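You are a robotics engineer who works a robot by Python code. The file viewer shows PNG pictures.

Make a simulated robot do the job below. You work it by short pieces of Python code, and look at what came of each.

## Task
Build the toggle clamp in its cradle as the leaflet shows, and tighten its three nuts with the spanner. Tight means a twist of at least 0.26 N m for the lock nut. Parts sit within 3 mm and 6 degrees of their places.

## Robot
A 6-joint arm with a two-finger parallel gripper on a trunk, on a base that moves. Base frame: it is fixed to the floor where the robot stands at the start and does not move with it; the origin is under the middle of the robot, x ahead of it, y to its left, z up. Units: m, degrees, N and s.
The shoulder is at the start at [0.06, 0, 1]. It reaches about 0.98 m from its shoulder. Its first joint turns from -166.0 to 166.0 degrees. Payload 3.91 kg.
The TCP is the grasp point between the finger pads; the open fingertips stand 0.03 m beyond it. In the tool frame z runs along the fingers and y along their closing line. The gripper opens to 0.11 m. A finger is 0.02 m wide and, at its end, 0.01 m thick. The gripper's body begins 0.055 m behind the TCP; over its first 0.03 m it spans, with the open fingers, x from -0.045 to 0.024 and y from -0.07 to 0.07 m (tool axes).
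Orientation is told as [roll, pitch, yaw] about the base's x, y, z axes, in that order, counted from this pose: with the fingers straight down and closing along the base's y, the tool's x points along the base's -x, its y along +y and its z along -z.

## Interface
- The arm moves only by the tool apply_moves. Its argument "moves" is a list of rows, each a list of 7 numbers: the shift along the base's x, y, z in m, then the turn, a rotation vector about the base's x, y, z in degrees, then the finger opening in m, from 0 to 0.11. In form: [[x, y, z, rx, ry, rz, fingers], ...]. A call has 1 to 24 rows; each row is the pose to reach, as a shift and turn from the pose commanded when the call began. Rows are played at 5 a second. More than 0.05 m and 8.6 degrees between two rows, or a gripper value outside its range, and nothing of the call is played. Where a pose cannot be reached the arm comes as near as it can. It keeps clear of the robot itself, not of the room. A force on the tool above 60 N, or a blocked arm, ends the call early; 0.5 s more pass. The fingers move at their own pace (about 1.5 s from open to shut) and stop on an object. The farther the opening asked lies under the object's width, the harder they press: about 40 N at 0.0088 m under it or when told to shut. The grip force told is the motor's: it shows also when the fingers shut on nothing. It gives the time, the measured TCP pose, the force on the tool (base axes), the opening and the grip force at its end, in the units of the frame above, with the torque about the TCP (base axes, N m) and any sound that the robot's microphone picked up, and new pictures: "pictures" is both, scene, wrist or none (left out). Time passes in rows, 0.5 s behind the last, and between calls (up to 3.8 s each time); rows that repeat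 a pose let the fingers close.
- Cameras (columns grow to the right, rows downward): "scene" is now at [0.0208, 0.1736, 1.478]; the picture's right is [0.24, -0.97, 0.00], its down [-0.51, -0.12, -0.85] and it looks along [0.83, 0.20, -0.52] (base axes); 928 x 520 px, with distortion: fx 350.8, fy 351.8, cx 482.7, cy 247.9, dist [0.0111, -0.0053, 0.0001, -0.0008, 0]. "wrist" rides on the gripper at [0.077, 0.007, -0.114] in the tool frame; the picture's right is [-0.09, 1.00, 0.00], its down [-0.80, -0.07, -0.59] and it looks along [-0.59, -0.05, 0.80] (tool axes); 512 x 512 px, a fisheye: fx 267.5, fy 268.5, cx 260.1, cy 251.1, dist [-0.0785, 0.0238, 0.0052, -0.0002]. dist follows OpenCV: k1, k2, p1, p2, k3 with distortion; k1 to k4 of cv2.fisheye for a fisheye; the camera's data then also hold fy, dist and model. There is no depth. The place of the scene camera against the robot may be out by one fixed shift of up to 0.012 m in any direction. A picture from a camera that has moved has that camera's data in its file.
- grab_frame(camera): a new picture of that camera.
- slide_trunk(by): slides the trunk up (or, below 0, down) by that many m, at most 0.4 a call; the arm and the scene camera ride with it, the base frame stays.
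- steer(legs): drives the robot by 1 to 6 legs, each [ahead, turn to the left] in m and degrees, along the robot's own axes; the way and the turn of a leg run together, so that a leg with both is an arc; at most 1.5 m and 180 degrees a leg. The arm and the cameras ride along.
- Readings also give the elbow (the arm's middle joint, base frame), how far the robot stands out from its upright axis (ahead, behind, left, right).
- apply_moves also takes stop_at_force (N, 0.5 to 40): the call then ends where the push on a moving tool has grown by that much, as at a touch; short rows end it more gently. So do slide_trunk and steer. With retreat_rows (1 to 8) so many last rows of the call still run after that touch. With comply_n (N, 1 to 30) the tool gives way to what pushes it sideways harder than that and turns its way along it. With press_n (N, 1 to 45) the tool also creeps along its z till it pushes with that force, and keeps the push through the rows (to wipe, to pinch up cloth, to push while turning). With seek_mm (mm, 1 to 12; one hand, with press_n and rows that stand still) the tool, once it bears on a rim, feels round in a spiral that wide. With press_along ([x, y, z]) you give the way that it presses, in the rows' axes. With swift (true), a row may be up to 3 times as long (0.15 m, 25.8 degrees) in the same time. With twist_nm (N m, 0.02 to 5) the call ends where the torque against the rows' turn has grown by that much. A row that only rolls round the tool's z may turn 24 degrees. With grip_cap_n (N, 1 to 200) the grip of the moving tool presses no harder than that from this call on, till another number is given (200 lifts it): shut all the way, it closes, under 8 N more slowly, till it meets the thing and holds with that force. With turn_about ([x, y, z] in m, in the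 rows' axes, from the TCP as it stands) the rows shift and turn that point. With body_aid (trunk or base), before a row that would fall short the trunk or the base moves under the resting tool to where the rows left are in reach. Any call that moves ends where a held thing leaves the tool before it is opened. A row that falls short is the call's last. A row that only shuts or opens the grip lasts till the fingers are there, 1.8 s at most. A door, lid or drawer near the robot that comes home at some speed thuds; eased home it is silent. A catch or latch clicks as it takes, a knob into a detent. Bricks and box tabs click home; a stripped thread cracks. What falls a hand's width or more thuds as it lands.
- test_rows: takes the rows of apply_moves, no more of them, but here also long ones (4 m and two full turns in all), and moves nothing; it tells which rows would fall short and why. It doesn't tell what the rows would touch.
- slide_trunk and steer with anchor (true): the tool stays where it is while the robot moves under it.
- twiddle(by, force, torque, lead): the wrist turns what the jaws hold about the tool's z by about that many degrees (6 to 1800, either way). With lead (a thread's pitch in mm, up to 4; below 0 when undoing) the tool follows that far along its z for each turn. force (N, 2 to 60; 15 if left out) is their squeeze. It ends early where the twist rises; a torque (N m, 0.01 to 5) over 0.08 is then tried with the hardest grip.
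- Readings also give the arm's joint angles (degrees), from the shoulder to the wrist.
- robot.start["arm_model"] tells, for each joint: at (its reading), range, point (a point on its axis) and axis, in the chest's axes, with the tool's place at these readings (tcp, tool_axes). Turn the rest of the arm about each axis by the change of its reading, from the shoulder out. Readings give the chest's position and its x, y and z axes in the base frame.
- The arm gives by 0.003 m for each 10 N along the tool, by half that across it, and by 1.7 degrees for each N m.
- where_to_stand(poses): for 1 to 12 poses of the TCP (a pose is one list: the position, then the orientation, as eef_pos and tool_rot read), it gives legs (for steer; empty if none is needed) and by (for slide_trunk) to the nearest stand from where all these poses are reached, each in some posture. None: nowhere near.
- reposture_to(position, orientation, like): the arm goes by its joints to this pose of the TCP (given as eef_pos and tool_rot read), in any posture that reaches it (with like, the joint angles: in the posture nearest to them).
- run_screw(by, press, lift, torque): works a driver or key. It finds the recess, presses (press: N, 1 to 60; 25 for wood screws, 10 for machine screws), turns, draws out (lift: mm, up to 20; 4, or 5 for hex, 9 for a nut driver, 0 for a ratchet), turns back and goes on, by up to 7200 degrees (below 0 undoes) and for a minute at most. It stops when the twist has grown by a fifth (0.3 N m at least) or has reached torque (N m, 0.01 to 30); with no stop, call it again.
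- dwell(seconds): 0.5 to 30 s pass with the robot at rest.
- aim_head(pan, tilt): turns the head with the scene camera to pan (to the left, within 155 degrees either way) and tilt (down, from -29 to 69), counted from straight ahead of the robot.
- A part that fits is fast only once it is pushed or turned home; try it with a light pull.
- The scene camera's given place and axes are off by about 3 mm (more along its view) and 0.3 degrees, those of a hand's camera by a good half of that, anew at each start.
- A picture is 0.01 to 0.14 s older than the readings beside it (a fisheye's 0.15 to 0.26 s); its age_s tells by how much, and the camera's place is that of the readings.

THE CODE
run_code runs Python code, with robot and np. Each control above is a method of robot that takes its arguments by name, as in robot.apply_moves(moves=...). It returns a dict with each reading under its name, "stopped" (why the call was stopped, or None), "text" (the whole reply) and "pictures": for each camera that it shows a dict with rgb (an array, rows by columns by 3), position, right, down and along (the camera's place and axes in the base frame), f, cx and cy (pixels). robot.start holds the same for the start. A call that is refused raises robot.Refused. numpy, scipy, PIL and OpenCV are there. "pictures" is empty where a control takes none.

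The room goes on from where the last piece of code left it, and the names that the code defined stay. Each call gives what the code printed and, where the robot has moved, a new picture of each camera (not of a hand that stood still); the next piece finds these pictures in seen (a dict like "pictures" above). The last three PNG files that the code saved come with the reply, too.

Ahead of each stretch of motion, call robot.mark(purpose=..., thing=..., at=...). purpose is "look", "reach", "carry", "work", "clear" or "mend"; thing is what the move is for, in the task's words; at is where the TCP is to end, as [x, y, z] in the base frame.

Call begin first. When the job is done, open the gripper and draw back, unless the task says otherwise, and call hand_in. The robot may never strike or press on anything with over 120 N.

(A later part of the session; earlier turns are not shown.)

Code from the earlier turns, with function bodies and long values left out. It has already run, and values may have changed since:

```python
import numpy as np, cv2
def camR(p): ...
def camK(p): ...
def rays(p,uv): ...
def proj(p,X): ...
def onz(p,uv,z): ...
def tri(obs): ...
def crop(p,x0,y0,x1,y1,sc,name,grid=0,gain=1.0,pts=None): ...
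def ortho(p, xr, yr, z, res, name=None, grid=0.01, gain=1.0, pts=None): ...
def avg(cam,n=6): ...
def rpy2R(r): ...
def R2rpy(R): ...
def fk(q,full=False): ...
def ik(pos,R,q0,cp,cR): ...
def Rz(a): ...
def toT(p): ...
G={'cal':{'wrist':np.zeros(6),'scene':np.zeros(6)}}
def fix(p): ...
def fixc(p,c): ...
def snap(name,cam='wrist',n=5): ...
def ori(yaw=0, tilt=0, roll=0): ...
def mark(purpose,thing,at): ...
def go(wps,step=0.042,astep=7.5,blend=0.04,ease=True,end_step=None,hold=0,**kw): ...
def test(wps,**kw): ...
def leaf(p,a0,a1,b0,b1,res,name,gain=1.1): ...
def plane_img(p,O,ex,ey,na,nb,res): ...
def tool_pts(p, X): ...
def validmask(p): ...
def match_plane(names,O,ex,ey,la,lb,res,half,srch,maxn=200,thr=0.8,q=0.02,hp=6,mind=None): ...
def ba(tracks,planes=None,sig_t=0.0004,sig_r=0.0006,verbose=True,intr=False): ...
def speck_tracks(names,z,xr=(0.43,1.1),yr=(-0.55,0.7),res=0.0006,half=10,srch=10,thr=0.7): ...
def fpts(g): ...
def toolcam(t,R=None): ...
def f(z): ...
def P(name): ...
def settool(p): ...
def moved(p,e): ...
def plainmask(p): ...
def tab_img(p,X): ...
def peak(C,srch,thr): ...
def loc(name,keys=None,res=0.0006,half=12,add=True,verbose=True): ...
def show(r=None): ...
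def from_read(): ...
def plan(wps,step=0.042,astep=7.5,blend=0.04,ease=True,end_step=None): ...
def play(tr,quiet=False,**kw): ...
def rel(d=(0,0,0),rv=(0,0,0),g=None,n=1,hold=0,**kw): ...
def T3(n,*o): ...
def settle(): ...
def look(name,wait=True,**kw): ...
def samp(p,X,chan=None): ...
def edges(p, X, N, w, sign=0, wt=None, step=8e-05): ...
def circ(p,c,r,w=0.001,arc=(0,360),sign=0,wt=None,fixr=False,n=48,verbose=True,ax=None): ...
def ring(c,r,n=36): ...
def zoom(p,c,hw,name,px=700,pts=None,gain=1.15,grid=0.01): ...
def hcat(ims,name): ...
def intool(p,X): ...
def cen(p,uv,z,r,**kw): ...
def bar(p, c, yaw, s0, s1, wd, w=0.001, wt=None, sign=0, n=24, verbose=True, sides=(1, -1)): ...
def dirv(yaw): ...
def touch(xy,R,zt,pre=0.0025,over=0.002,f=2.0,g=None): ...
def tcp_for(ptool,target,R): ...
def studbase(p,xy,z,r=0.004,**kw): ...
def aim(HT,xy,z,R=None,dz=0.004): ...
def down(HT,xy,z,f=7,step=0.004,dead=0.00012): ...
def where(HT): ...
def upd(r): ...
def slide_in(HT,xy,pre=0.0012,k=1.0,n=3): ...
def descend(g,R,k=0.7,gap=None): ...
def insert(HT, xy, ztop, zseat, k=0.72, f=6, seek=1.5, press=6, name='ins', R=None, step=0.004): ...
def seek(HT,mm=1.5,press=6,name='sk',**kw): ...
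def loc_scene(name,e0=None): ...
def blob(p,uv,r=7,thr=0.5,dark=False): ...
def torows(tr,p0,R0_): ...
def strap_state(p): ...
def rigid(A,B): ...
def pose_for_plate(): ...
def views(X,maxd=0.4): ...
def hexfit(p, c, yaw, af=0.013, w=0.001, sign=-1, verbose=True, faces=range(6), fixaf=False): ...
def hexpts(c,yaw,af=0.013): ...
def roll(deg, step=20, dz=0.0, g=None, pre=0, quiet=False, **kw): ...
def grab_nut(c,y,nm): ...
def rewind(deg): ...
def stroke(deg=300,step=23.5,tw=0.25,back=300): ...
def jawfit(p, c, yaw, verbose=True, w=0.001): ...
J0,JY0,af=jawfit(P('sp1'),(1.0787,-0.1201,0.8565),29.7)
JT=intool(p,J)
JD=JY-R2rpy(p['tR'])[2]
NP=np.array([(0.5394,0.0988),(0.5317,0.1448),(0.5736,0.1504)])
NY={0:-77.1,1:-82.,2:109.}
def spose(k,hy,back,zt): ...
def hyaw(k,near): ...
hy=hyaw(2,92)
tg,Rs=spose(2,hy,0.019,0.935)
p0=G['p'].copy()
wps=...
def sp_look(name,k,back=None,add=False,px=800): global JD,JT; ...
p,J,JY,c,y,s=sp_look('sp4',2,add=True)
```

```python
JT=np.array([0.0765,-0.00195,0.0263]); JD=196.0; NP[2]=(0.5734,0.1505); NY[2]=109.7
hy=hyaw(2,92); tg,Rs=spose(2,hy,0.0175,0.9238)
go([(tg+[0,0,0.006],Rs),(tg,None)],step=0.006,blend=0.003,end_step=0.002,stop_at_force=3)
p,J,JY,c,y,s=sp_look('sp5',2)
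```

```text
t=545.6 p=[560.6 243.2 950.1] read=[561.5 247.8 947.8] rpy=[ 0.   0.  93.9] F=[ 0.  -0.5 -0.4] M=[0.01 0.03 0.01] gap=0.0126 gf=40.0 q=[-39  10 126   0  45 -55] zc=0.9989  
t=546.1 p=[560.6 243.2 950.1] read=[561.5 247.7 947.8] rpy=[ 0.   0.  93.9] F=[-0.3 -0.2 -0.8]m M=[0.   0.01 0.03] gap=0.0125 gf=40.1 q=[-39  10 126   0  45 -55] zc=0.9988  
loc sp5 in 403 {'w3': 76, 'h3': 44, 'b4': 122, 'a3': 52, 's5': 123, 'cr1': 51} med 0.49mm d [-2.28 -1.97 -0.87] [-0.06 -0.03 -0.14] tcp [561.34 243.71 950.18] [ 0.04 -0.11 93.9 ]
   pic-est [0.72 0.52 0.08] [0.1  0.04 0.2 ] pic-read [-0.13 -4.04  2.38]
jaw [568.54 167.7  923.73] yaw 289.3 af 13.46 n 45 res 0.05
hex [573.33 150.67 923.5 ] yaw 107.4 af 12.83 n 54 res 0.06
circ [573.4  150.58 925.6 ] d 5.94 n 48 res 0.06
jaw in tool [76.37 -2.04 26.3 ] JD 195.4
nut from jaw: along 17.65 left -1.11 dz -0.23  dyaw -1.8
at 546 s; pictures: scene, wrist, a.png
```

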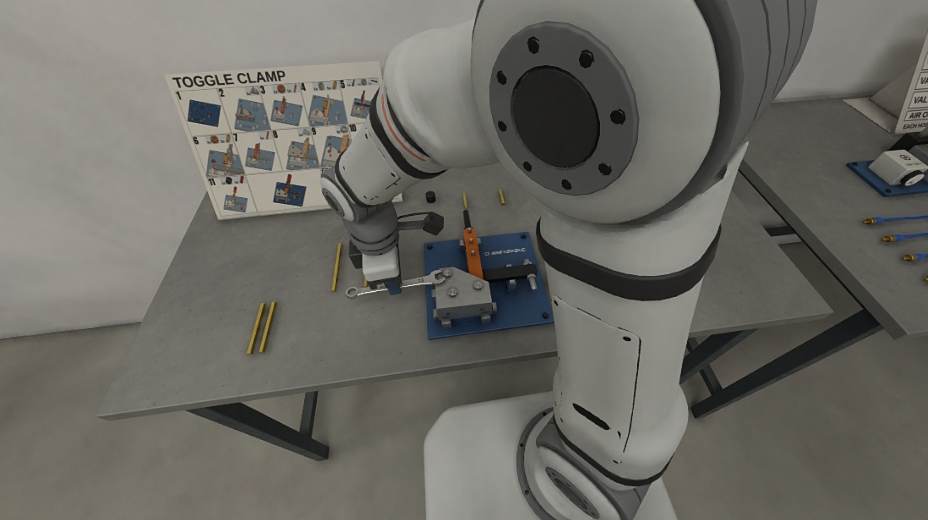

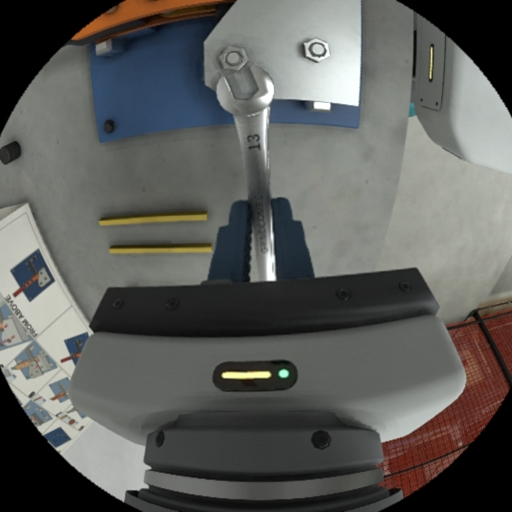

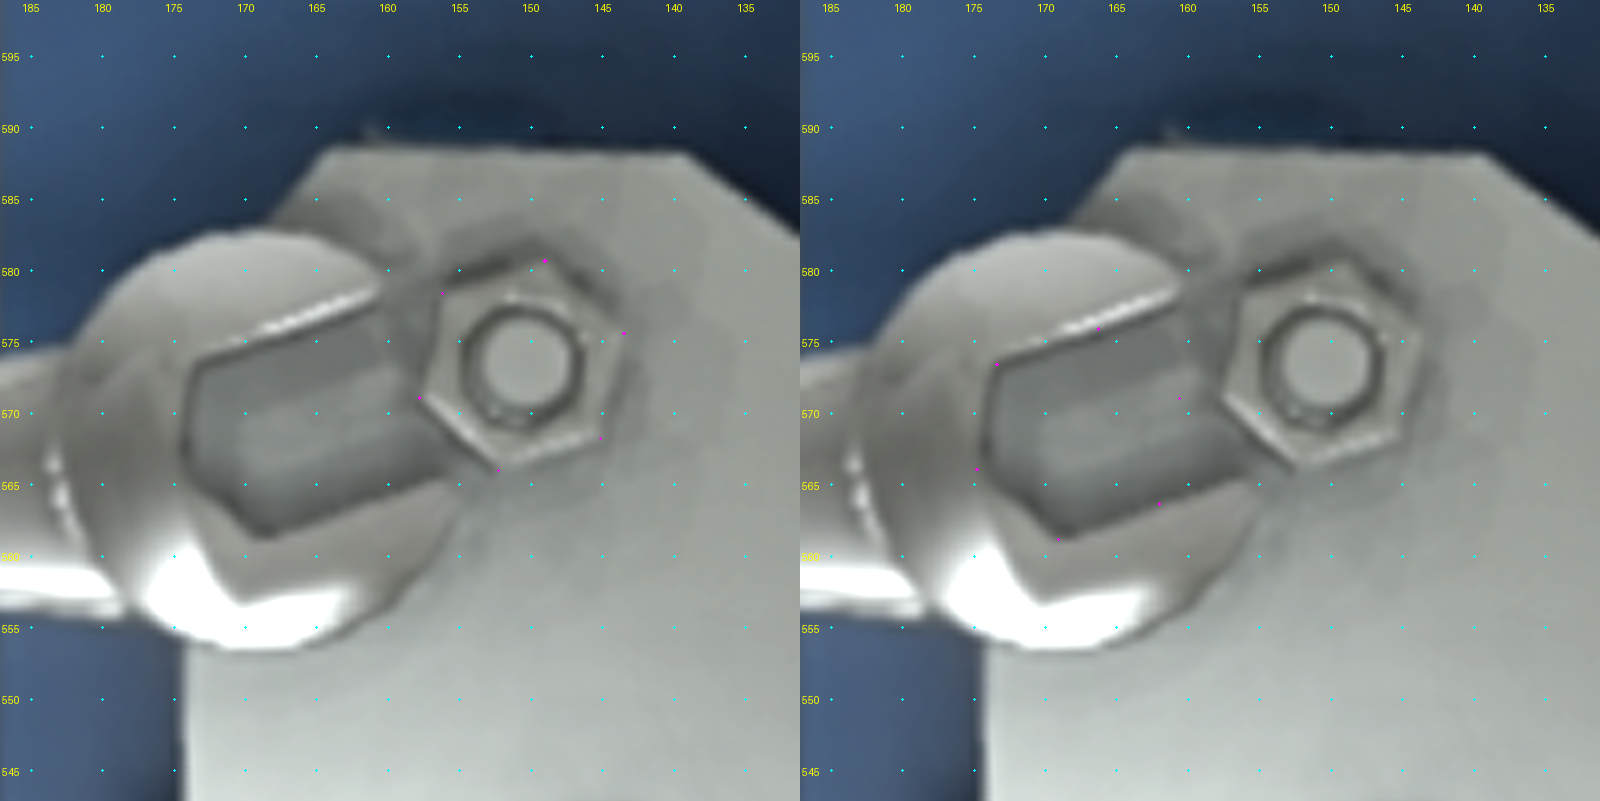

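```python
JT=np.array([0.0764,-0.002,0.0263]); JD=195.6; NP[2]=c[:2]; NY[2]=107.8
def slide_on(k,near,name,f=7):
    hy=hyaw(k,near); zt=where(JT)[2]; zt=zt if abs(zt-0.9238)<0.0007 else 0.9238
    a,Rs=spose(k,hy,0.015,zt); b,_=spose(k,hy,0.0003,zt)
    mark('carry','spanner',b)
    go([(a,Rs),(b,None)],step=0.003,astep=1.5,blend=0.001,ease=False,stop_at_force=f)
    return sp_look(name,k)
p,J,JY,c,y,s=slide_on(2,92,'sp6')
```

```text
t=547.8 p=[568.3 227.2 950. ] read=[568.4 230.5 946.6] rpy=[ 0.1  0.1 92.2] F=[ 0.1  0.1 -0.1] M=[-0.09  0.02  0.03] gap=0.0125 gf=39.8 q=[-37   9 126   0  45 -55] zc=0.9988  
t=548.3 p=[568.3 227.2 950. ] read=[568.4 230.5 946.6] rpy=[ 0.1  0.1 92.2] F=[0.1 2.4 0.5]m M=[-0.03  0.01  0.05] gap=0.0125 gf=40.2 q=[-37   9 126   0  45 -55] zc=0.9989  
loc sp6 in 394 {'h3': 41, 'w3': 69, 'b4': 112, 'a3': 69, 's5': 119, 'cr1': 46} med 0.46mm d [-2.01 -2.34 -0.59] [ 0.    0.01 -0.1 ] tcp [567.8  227.58 949.58] [ 0.03 -0.05 92.17]
   pic-est [-0.51  0.36 -0.46] [ 0.05  0.03 -0.03] pic-read [-0.59 -2.95  2.98]
jaw [573.3  150.48 923.21] yaw 287.4 af 12.97 n 46 res 0.05
hex [573.27 150.59 923.5 ] yaw 108.4 af 12.86 n 54 res 0.06
circ [573.34 150.43 925.6 ] d 6.12 n 48 res 0.05
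jaw in tool [77.27 -2.59 26.3 ] JD 195.2
nut from jaw: along -0.11 left 0.01 dz 0.29  dyaw 1.0
at 548 s; pictures: scene, wrist, a.png
```

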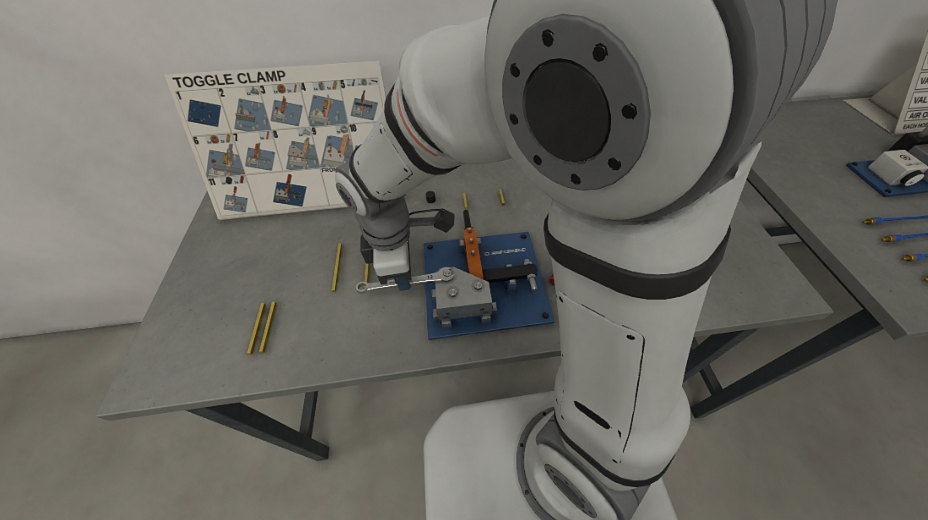

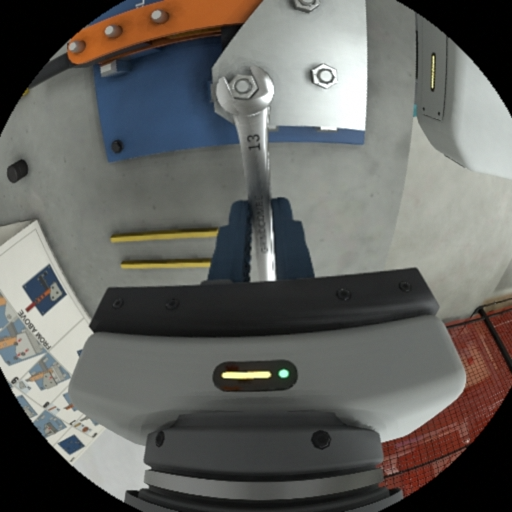

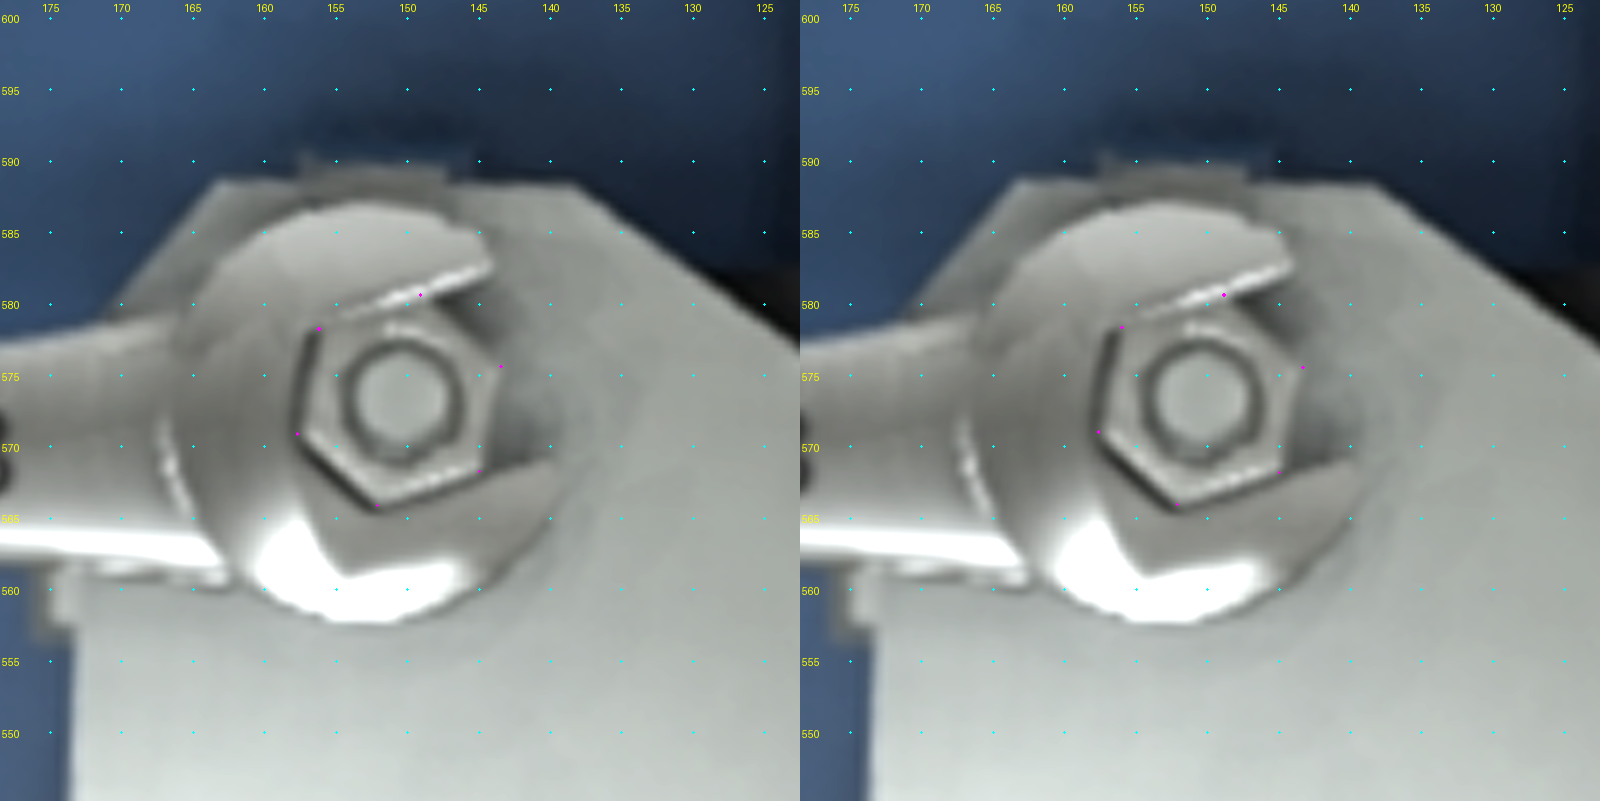

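```python
def tau(k):
    r=G['p'][:2]-NP[k]; F=G['F']; return G['M'][2]+r[0]*F[1]-r[1]*F[0]
def swing(k,deg,step=2.5,f=14,**kw):
    n=int(np.ceil(abs(deg)/step)); c=np.r_[NP[k],0]; p0,R0_=G['p'].copy(),G['R'].copy()
    tr=[(c+Rz(-deg*i/n)@(p0-c),Rz(-deg*i/n)@R0_,G['g']) for i in range(1,n+1)]
    r=play(tr,stop_at_force=f,**kw); print('   yaw %.1f tau %.3f'%(R2rpy(G['mR'])[2],tau(k))); return r
print(tau(2))
cN=np.r_[NP[2],0]; mark('work','nut (with the spanner)',cN+Rz(-45)@(G['p']-cN))
r=swing(2,24)
if tau(2)<0.38 and not r['stopped']: r=swing(2,12)
p=look('sp7',add=False); print(tau(2))
y0=R2rpy(p['tR'])[2]; c,y,af2=hexfit(p,np.r_[NP[2],0.9235],y0+JD,sign=0)
zoom(p,np.r_[NP[2],0.9235],0.022,'a.png',grid=0.005)
```

```text
0.03180357687597774
t=550.7 p=[599.6 223.2 949.6] read=[599.9 226.5 947.2] rpy=[ 0.2  0.1 68.8] F=[-1.1  4.1 -0.3] M=[ 0.05 -0.01  0.26] gap=0.0126 gf=39.6 q=[-34  12 122   0  46 -35] zc=0.9989  
   yaw 68.8 tau 0.450
t=551.2 p=[599.6 223.2 949.6] read=[600.1 226.5 947.2] rpy=[ 0.2  0.2 68.6] F=[-1.   3.4 -0.1]m M=[0.03 0.02 0.12] gap=0.0126 gf=39.6 q=[-34  12 122   0  46 -35] zc=0.9988  
loc sp7 in 487 {'cr1': 79, 'w3': 142, 'b4': 141, 'a3': 109, 's5': 69, 'h3': 16} med 0.40mm d [-1.05 -2.16  0.07] [ 0.09  0.07 -0.1 ] tcp [599.08 223.5  949.19] [ 0.28  0.2  68.53]
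   pic-est [-0.48  0.32 -0.39] [-0.14  0.33  0.36] pic-read [-1.03 -2.97  1.99]
0.276144656343133
hex [573.32 150.57 923.5 ] yaw 269.0 af 12.65 n 52 res 0.06
at 551 s; pictures: scene, wrist, a.png
```

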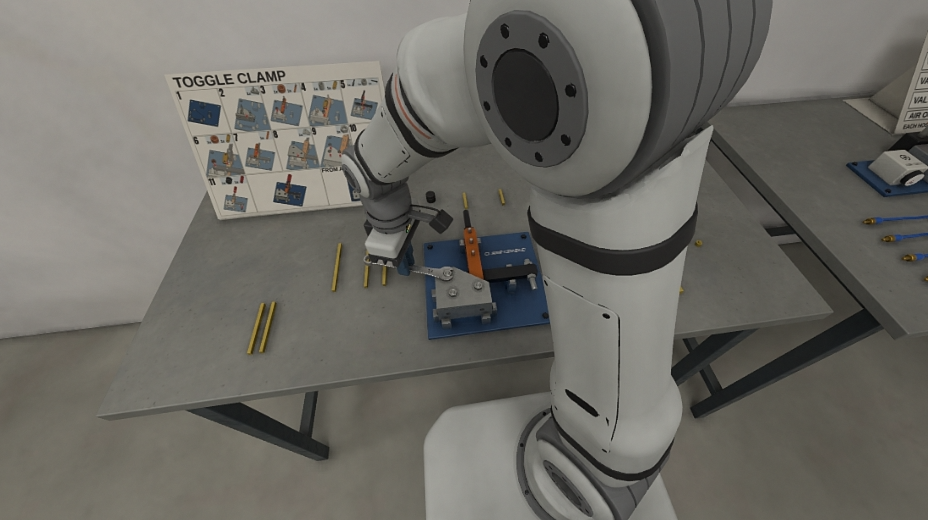

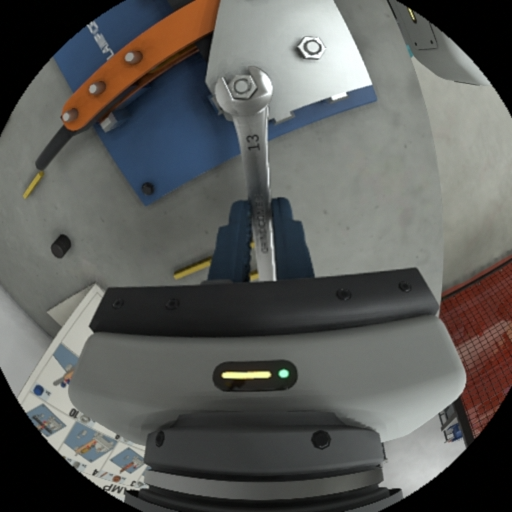

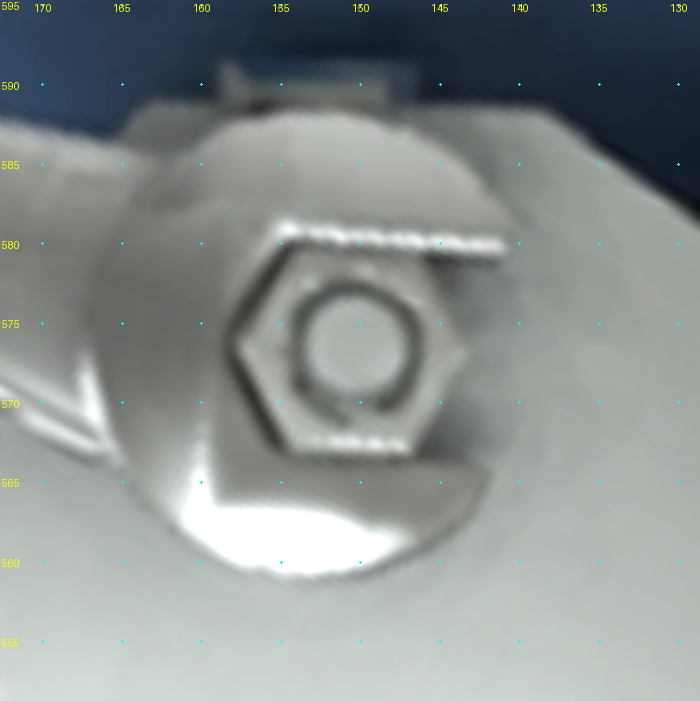

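```python
r=swing(2,11,step=2.2)
print(r['text'].split('\n')[3:6], [k for k in r if 'sound' in k])
p=look('sp8',add=False); print(tau(2))
y0=R2rpy(p['tR'])[2]; c,y,af2=hexfit(p,np.r_[NP[2],0.9235],y0+JD+4,sign=0); J,JY,af=jawfit(p,tool_pts(p,JT),y0+JD); print(intool(p,J)*1e3,JY-y0)
zoom(p,np.r_[NP[2],0.9235],0.022,'a.png',grid=0.005)
```

```text
t=552.6 p=[612.5 217.3 949.2] read=[613.8 220.8 946.1] rpy=[ 0.3  0.2 57.9] F=[-2.7  3.5 -1.6] M=[ 0.03 -0.04  0.2 ] gap=0.0126 gf=39.6 q=[-32  13 121   0  46 -26] zc=0.9997  
   yaw 57.9 tau 0.517
['force: [-3.6, 2.6, -1.6]', 'torque: [0.04, -0.03, 0.2]', 'finger_gap: 0.0126'] []
t=553.1 p=[612.5 217.3 949.2] read=[614.1 220.6 946.1] rpy=[ 0.3  0.2 57.8] F=[-2.2  3.4 -1.2]m M=[ 0.07 -0.01  0.15] gap=0.0126 gf=40.3 q=[-32  13 121   0  46 -26] zc=0.9997  
loc sp8 in 558 {'cr1': 113, 'h3': 89, 'b4': 140, 'w3': 108, 's5': 59, 'a3': 123} med 0.37mm d [-0.81 -0.54 -1.04] [-0.02 -0.03 -0.11] tcp [612.23 217.11 949.21] [ 0.38  0.17 57.81]
   pic-est [-0.28 -0.14  0.02] [0.08 0.06 0.28] pic-read [-1.86 -3.46  3.11]
0.3562013052215256
hex [573.39 150.19 923.5 ] yaw 258.8 af 12.63 n 51 res 0.06
jaw [573.93 151.07 923.12] yaw 254.7 af 13.14 n 39 res 0.04
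[76.2185 -2.9432 26.2933] 196.89445964968434
at 553 s; pictures: scene, wrist, a.png
```

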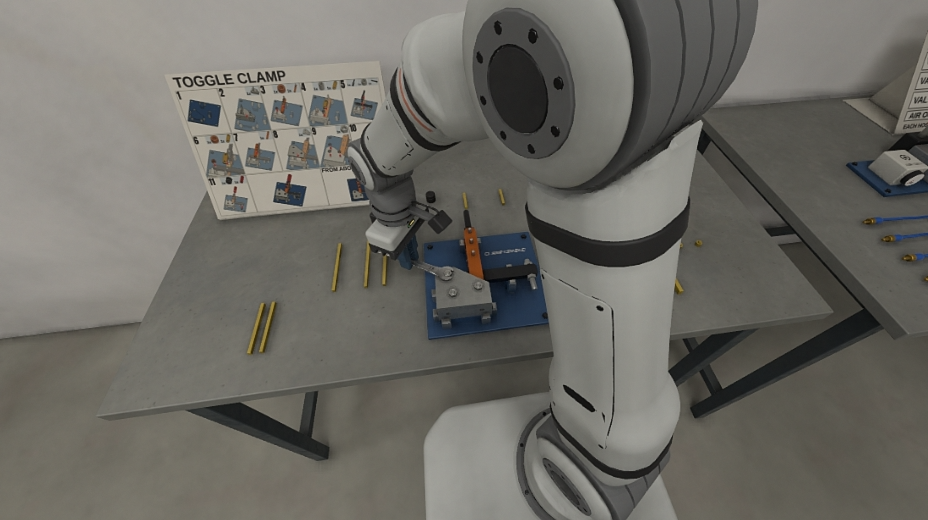

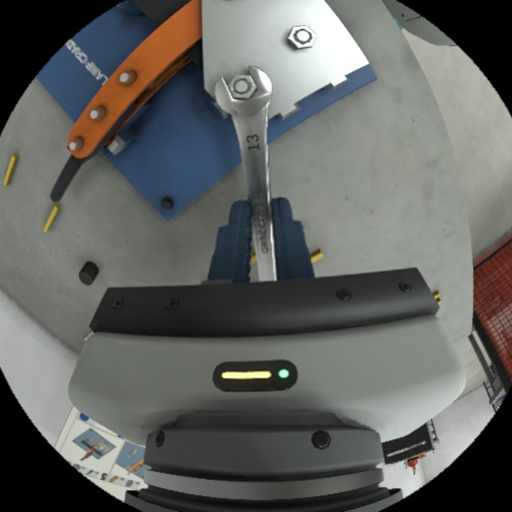

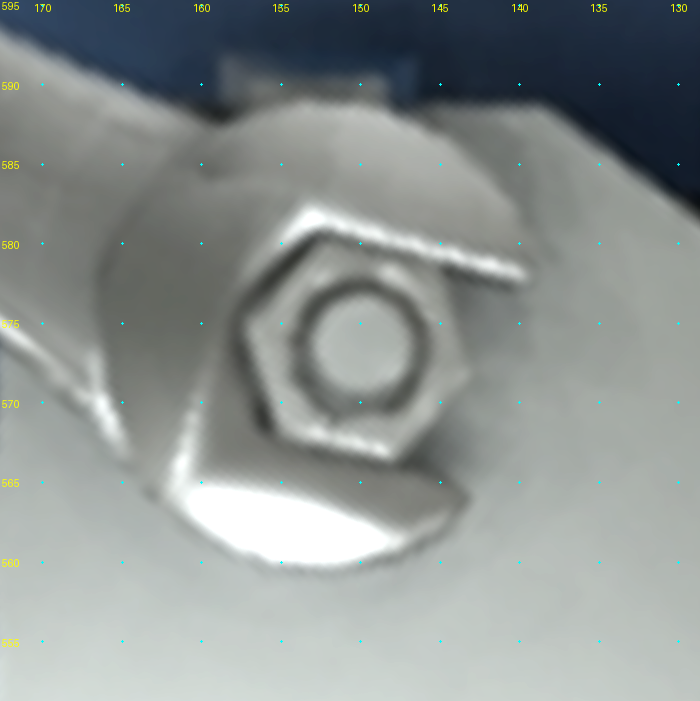

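```python
JT=np.array([0.0763,-0.0026,0.0263]); JD=196.6; NY[2]=78.8
def slide_off(k):
    c=np.r_[NP[k],0]; y0=R2rpy(G['R'])[2]; e=3.0
    p1=c+Rz(e)@(G['p']-c); R1=Rz(e)@G['R']; d=dirv(y0+e+JD)
    return [(p1,R1),(p1-d*0.016,R1)]
w=slide_off(2)
mark('clear','nut (spanner off)',w[-1][0])
go(w,step=0.005,astep=2,blend=0.0005,ease=False,quiet=True)
NY[1]=-82.; hy=hyaw(1,81); tg,Rs=spose(1,hy,0.0195,0.926)
mark('carry','spanner',spose(1,hy,0,0.9238)[0])
mid=(G['p']+tg)/2+[0.004,0.012,0.008]
go([(mid,ori((hy+61)/2)),(tg,Rs)],step=0.025,astep=6,blend=0.03,end_step=0.005)
p,J,JY,c,y,s=sp_look('sp9',1)
```

```text
t=556.3 p=[537.8 239.9 952.3] read=[539.3 242.1 950.1] rpy=[-0.2 -0.1 80.7] F=[ 0.3  0.4 -1. ] M=[ 0.    0.01 -0.01] gap=0.0126 gf=39.8 q=[-41   6 129   0  44 -40] zc=0.9997  
t=556.8 p=[537.8 239.9 952.3] read=[539.4 242.2 950.2] rpy=[-0.2 -0.1 80.7] F=[ 0.2 -0.2 -0.7]m M=[ 0.02 -0.03 -0.01] gap=0.0126 gf=39.4 q=[-41   7 129   0  44 -40] zc=0.9997  
loc sp9 in 334 {'w3': 98, 'h3': 27, 'b4': 111, 's5': 112, 'l3': 17, 'cr1': 9} med 0.42mm d [-1.68 -1.66 -0.07] [ 0.04  0.02 -0.06] tcp [538.39 239.18 953.55] [-0.09 -0.15 80.69]
   pic-est [ 0.57 -0.76  1.25] [ 0.13 -0.11 -0.71] pic-read [-0.96 -3.07  3.35]
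jaw [528.61 163.58 927.06] yaw 276.8 af 13.33 n 46 res 0.05
hex [531.44 144.74 923.5 ] yaw -84.6 af 12.55 n 52 res 0.06
circ [531.59 144.6  925.6 ] d 6.05 n 48 res 0.06
jaw in tool [76.25 -2.53 26.3 ] JD 196.2
nut from jaw: along 19.05 left 0.57 dz -3.56  dyaw -1.5
at 557 s; pictures: scene, wrist, a.png
```

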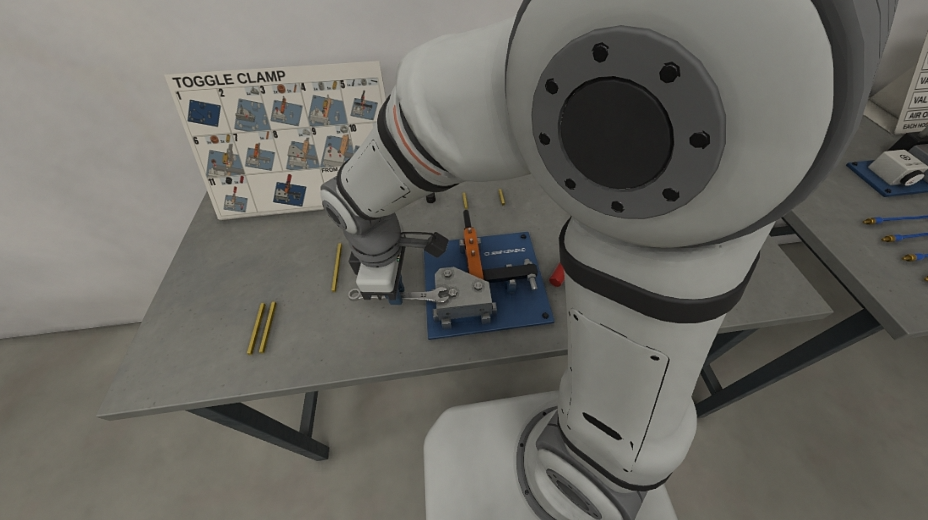

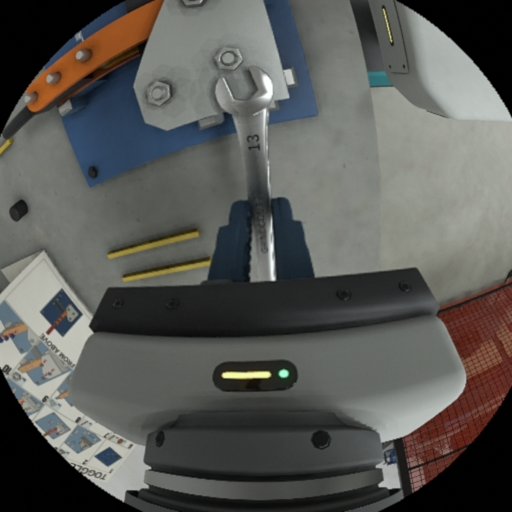

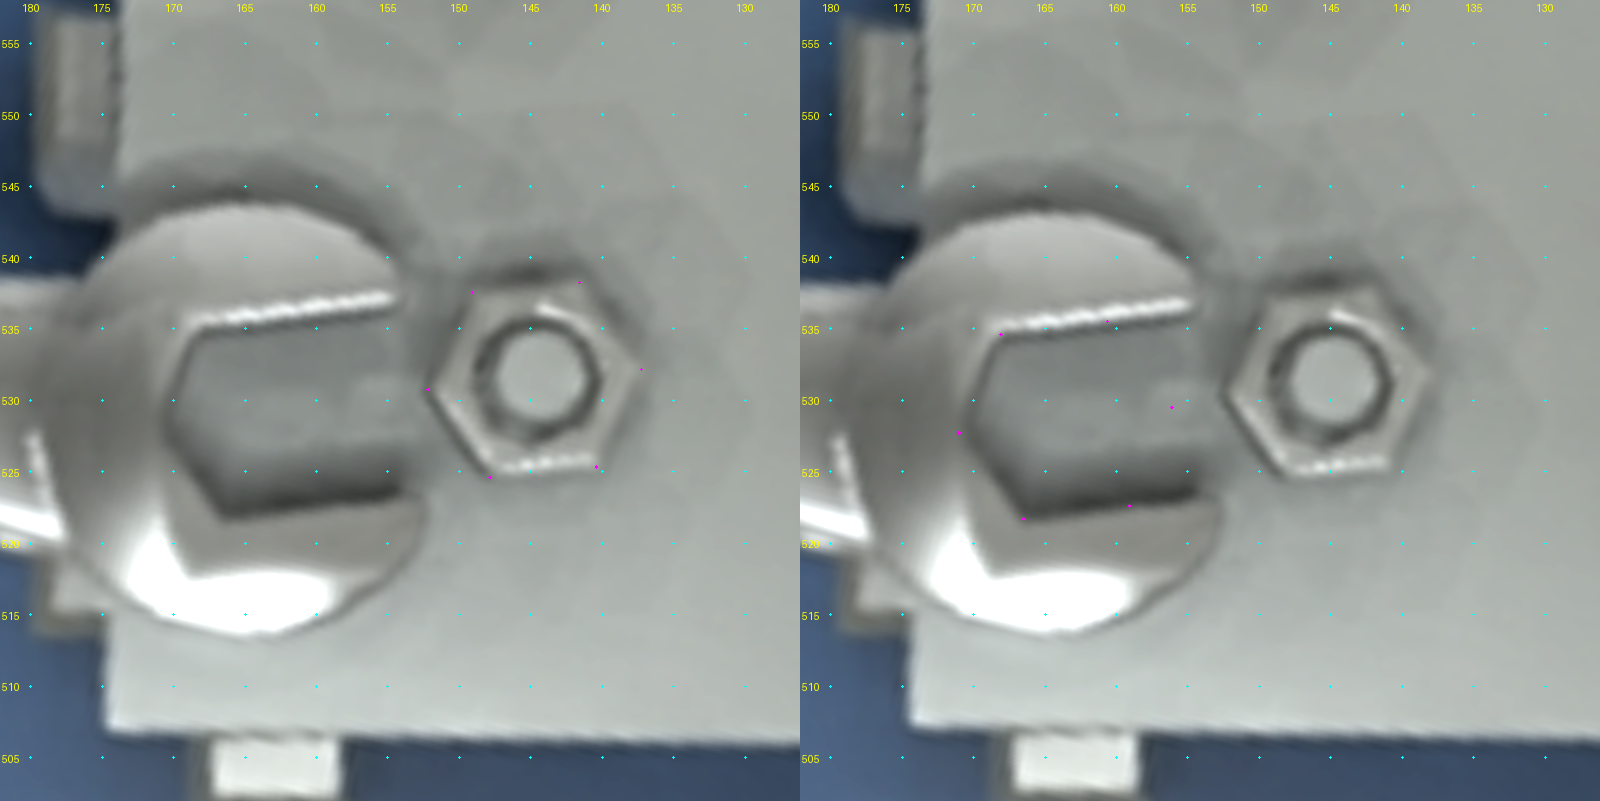

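```python
JT=np.array([0.0763,-0.00253,0.0263]); JD=196.2; NP[1]=c[:2]; NY[1]=-84.0
p,J,JY,c,y,s=slide_on(1,81,'sp10')
```

```text
t=558.5 p=[542.4 220.6 950.1] read=[544.2 224.4 946. ] rpy=[-0.1 -0.  79.9] F=[-1.7  2.9  0.4] M=[-0.05  0.05 -0.07] gap=0.0125 gf=39.6 q=[-39   6 130   0  44 -41] zc=0.9998  
t=559.0 p=[542.4 220.6 950.1] read=[544.3 224.4 946. ] rpy=[-0.1  0.  79.8] F=[-0.8  2.5  0.9]m M=[-0.05  0.05 -0.08] gap=0.0125 gf=40.5 q=[-38   6 130   0  44 -41] zc=0.9997  
loc sp10 in 293 {'w3': 101, 'h3': 24, 'b4': 89, 's5': 90, 'cr1': 27, 'l3': 18} med 0.49mm d [-0.55 -2.54  0.29] [ 0.03  0.09 -0.15] tcp [542.74 221.18 949.63] [-0.03 -0.09 79.84]
   pic-est [ 0.31  0.61 -0.47] [ 0.08 -0.04  0.04] pic-read [-1.55 -3.2   3.63]
jaw [531.72 144.45 923.21] yaw 275.2 af 13.48 n 46 res 0.08
hex [531.4  144.83 923.5 ] yaw -83.3 af 12.67 n 46 res 0.04
circ [531.61 144.69 925.6 ] d 6.12 n 48 res 0.04
jaw in tool [77.52 -2.67 26.3 ] JD 195.4
nut from jaw: along -0.41 left -0.28 dz 0.29  dyaw 1.4
at 559 s; pictures: scene, wrist, a.png
```

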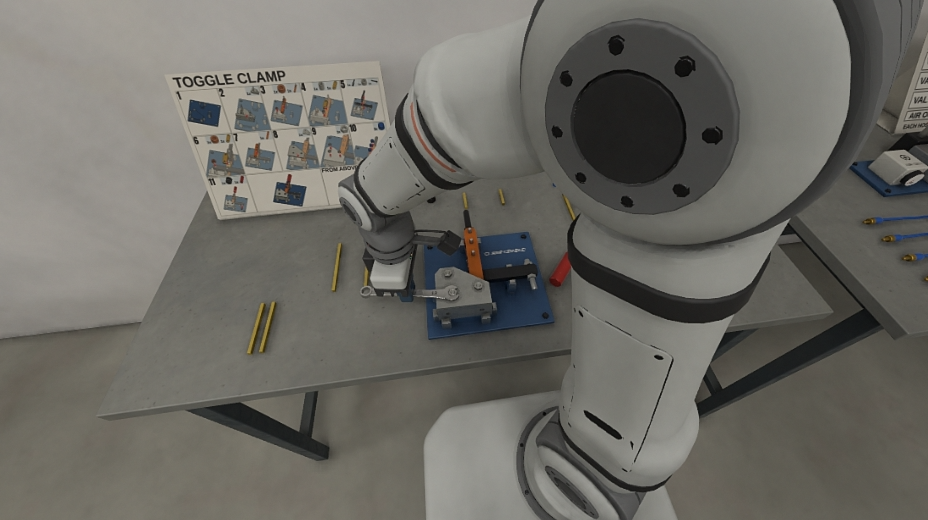

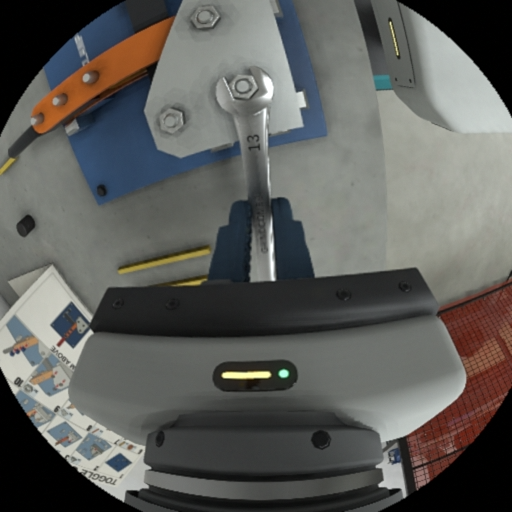

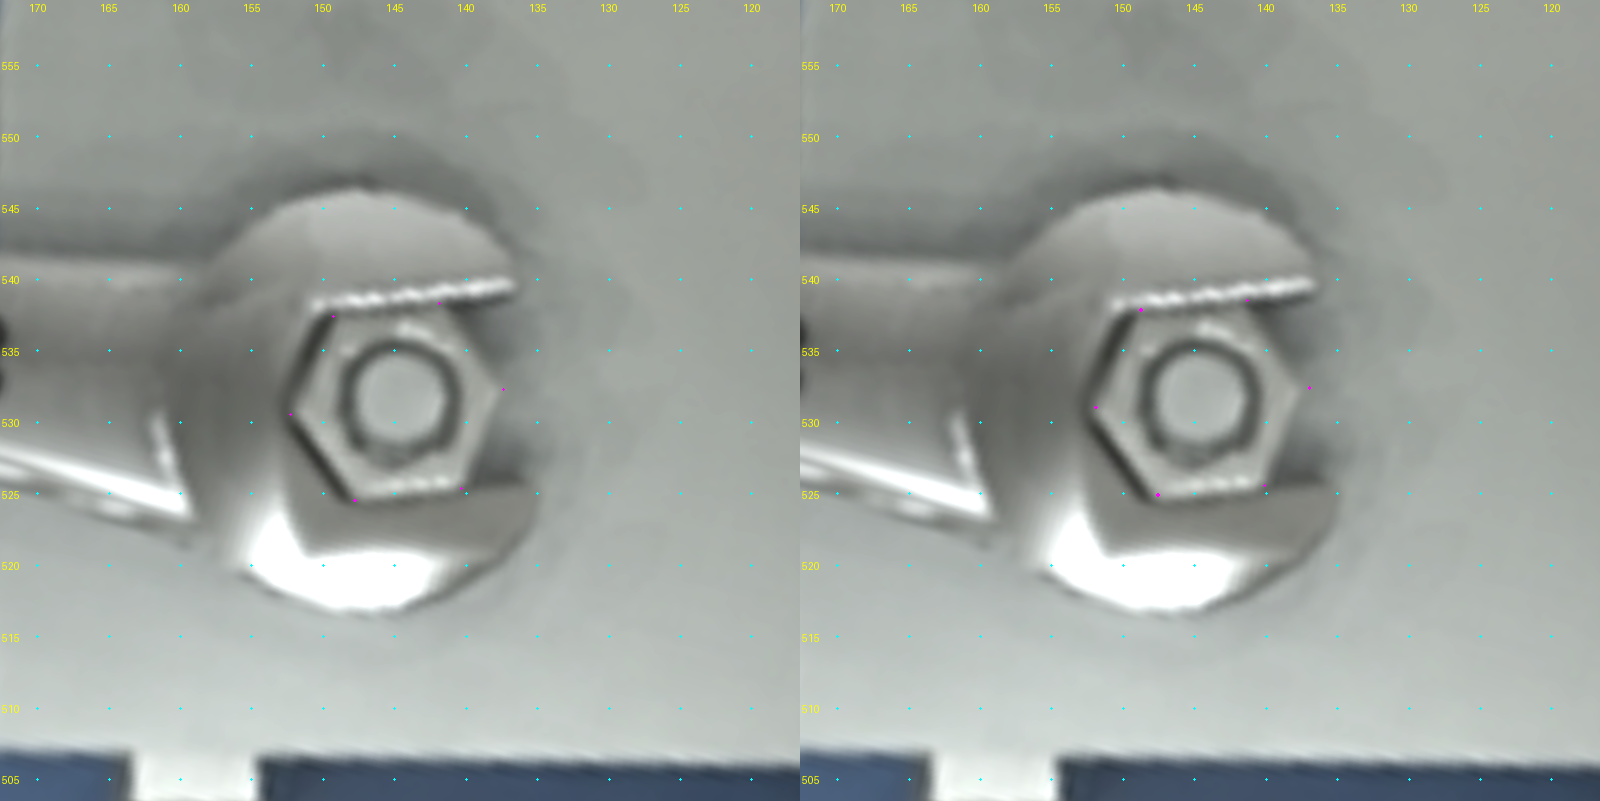

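```python
cN=np.r_[NP[1],0]
mark('mend','nut (with the spanner)',cN+Rz(18)@(G['p']-cN))
r=swing(1,-18,step=3)
mark('work','nut (with the spanner)',cN+Rz(-40)@(G['p']-cN))
r=swing(1,38,step=3)
if tau(1)<0.44 and not r['stopped']: r=swing(1,min(10,(0.52-tau(1))/0.014))
p=look('sp11',add=False); print(tau(1))
y0=R2rpy(p['tR'])[2]; c,y,af2=hexfit(p,np.r_[NP[1],0.9235],y0+JD+4,sign=0)
zoom(p,np.r_[NP[1],0.9235],0.022,'a.png',grid=0.005)
```

```text
t=560.7 p=[518.6 220.9 949.6] read=[519.4 223.7 946.1] rpy=[-0.3  0.1 97.5] F=[-2.9  1.8  1.4] M=[-0.08  0.06 -0.33] gap=0.0126 gf=39.8 q=[-41   4 133   0  43 -57] zc=0.9997  
   yaw 97.5 tau -0.134
t=563.6 p=[568.2 212.7 949.6] read=[567.6 216.1 946.7] rpy=[ 0.1 -0.1 60.6] F=[-4.4  2.3 -2.1] M=[0.18 0.23 0.25] gap=0.0126 gf=40.2 q=[-35   8 128   0  44 -26] zc=0.9997  
   yaw 60.6 tau 0.635
t=564.1 p=[568.2 212.7 949.6] read=[567.8 216.1 946.7] rpy=[ 0.  -0.1 60.5] F=[-4.4  1.8 -1.6]m M=[0.15 0.18 0.2 ] gap=0.0126 gf=40.2 q=[-35   8 128   0  44 -26] zc=0.9997  
loc sp11 in 377 {'w3': 155, 'b4': 131, 's5': 47, 'cr1': 59, 'h3': 6, 'l3': 14} med 0.38mm d [-0.87 -1.67 -1.28] [ 0.03  0.14 -0.08] tcp [566.96 212.86 949.59] [ 0.17 -0.13 60.58]
   pic-est [-1.25  0.15 -0.04] [0.13 0.15 0.75] pic-read [-0.82 -3.21  2.89]
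0.5387624391863877
hex [531.52 144.54 923.5 ] yaw 260.4 af 12.57 n 50 res 0.03
at 564 s; pictures: scene, wrist, a.png
```

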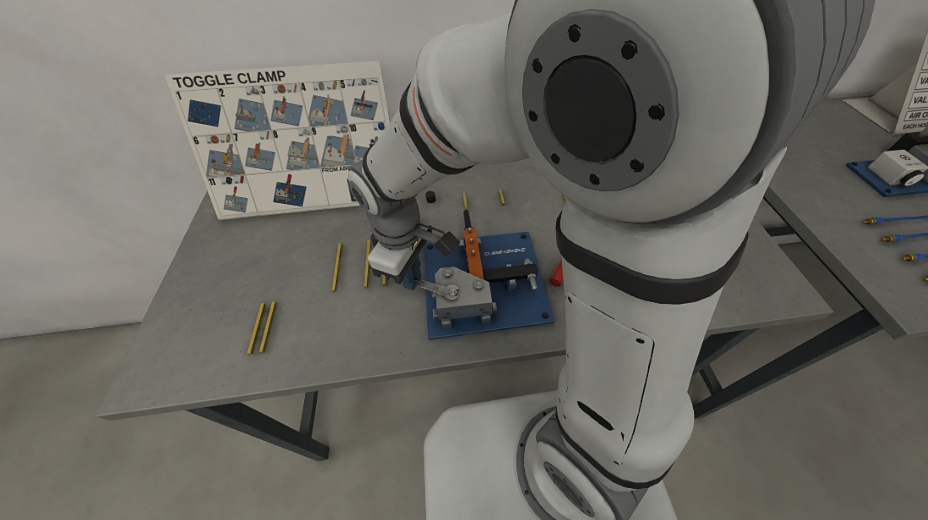

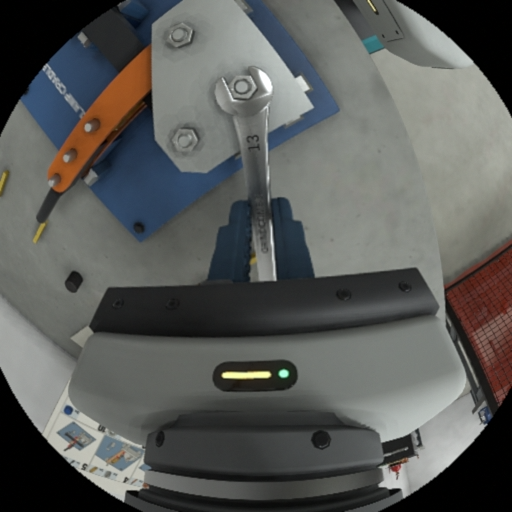

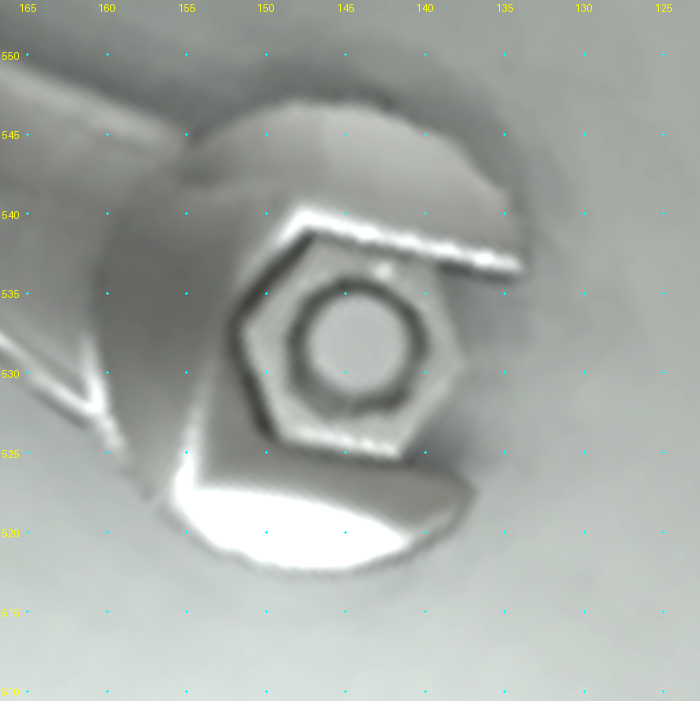

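```python
NY[1]=-99.6
w=slide_off(1)
mark('clear','nut (spanner off)',w[-1][0])
go(w,step=0.005,astep=2,blend=0.0005,ease=False,quiet=True)
NY[0]=-78.5; hy=hyaw(0,-33); tg,Rs=spose(0,hy,0.020,0.927)
mark('carry','spanner',spose(0,hy,0,0.9238)[0])
p0=G['p'].copy()
go([(p0+[0,0.002,0.028],None),((0.635,0.14,0.99),ori(15)),(tg+[0,0,0.022],Rs),(tg,None)],step=0.04,astep=8,blend=0.02,end_step=0.005)
p,J,JY,c,y,s=sp_look('sp12',0)
```

```text
t=569.5 p=[622.5  51.1 953.3] read=[624.7  52.4 950.2] rpy=[ -0.6   0.1 -35.4] F=[ 0.6 -0.5 -0.7] M=[ 0.03 -0.03 -0.03] gap=0.0125 gf=39.3 q=[ -9   7 129  -1  45  44] zc=0.9997  
t=570.0 p=[622.5  51.1 953.3] read=[624.6  52.4 950.4] rpy=[ -0.6   0.1 -35.4] F=[ 0.4 -0.3 -0.9]m M=[-0.02  0.03  0.02] gap=0.0125 gf=39.7 q=[ -9   7 129  -1  45  44] zc=0.9997  
loc sp12 in 439 {'h3': 139, 'l3': 86, 'cr1': 98, 's5': 108, 'w3': 29, 'b4': 34} med 0.40mm d [-0.48 -2.43 -1.15] [ 0.08  0.01 -0.15] tcp [622.52  51.25 952.47] [ -0.5   -0.02 -35.38]
   pic-est [-0.02  0.15 -0.83] [-0.43  0.27 -0.68] pic-read [-2.12 -1.18  2.07]
jaw [558.35  93.39 926.16] yaw 160.3 af 14.38 n 45 res 0.05
hex [538.79  98.32 923.5 ] yaw -77.3 af 11.94 n 52 res 0.06
circ [538.68  98.38 925.6 ] d 6.09 n 48 res 0.04
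jaw in tool [76.73 -2.57 26.3 ] JD 195.6
nut from jaw: along 20.08 left 1.95 dz -2.66  dyaw 2.5
at 570 s; pictures: scene, wrist, a.png
```

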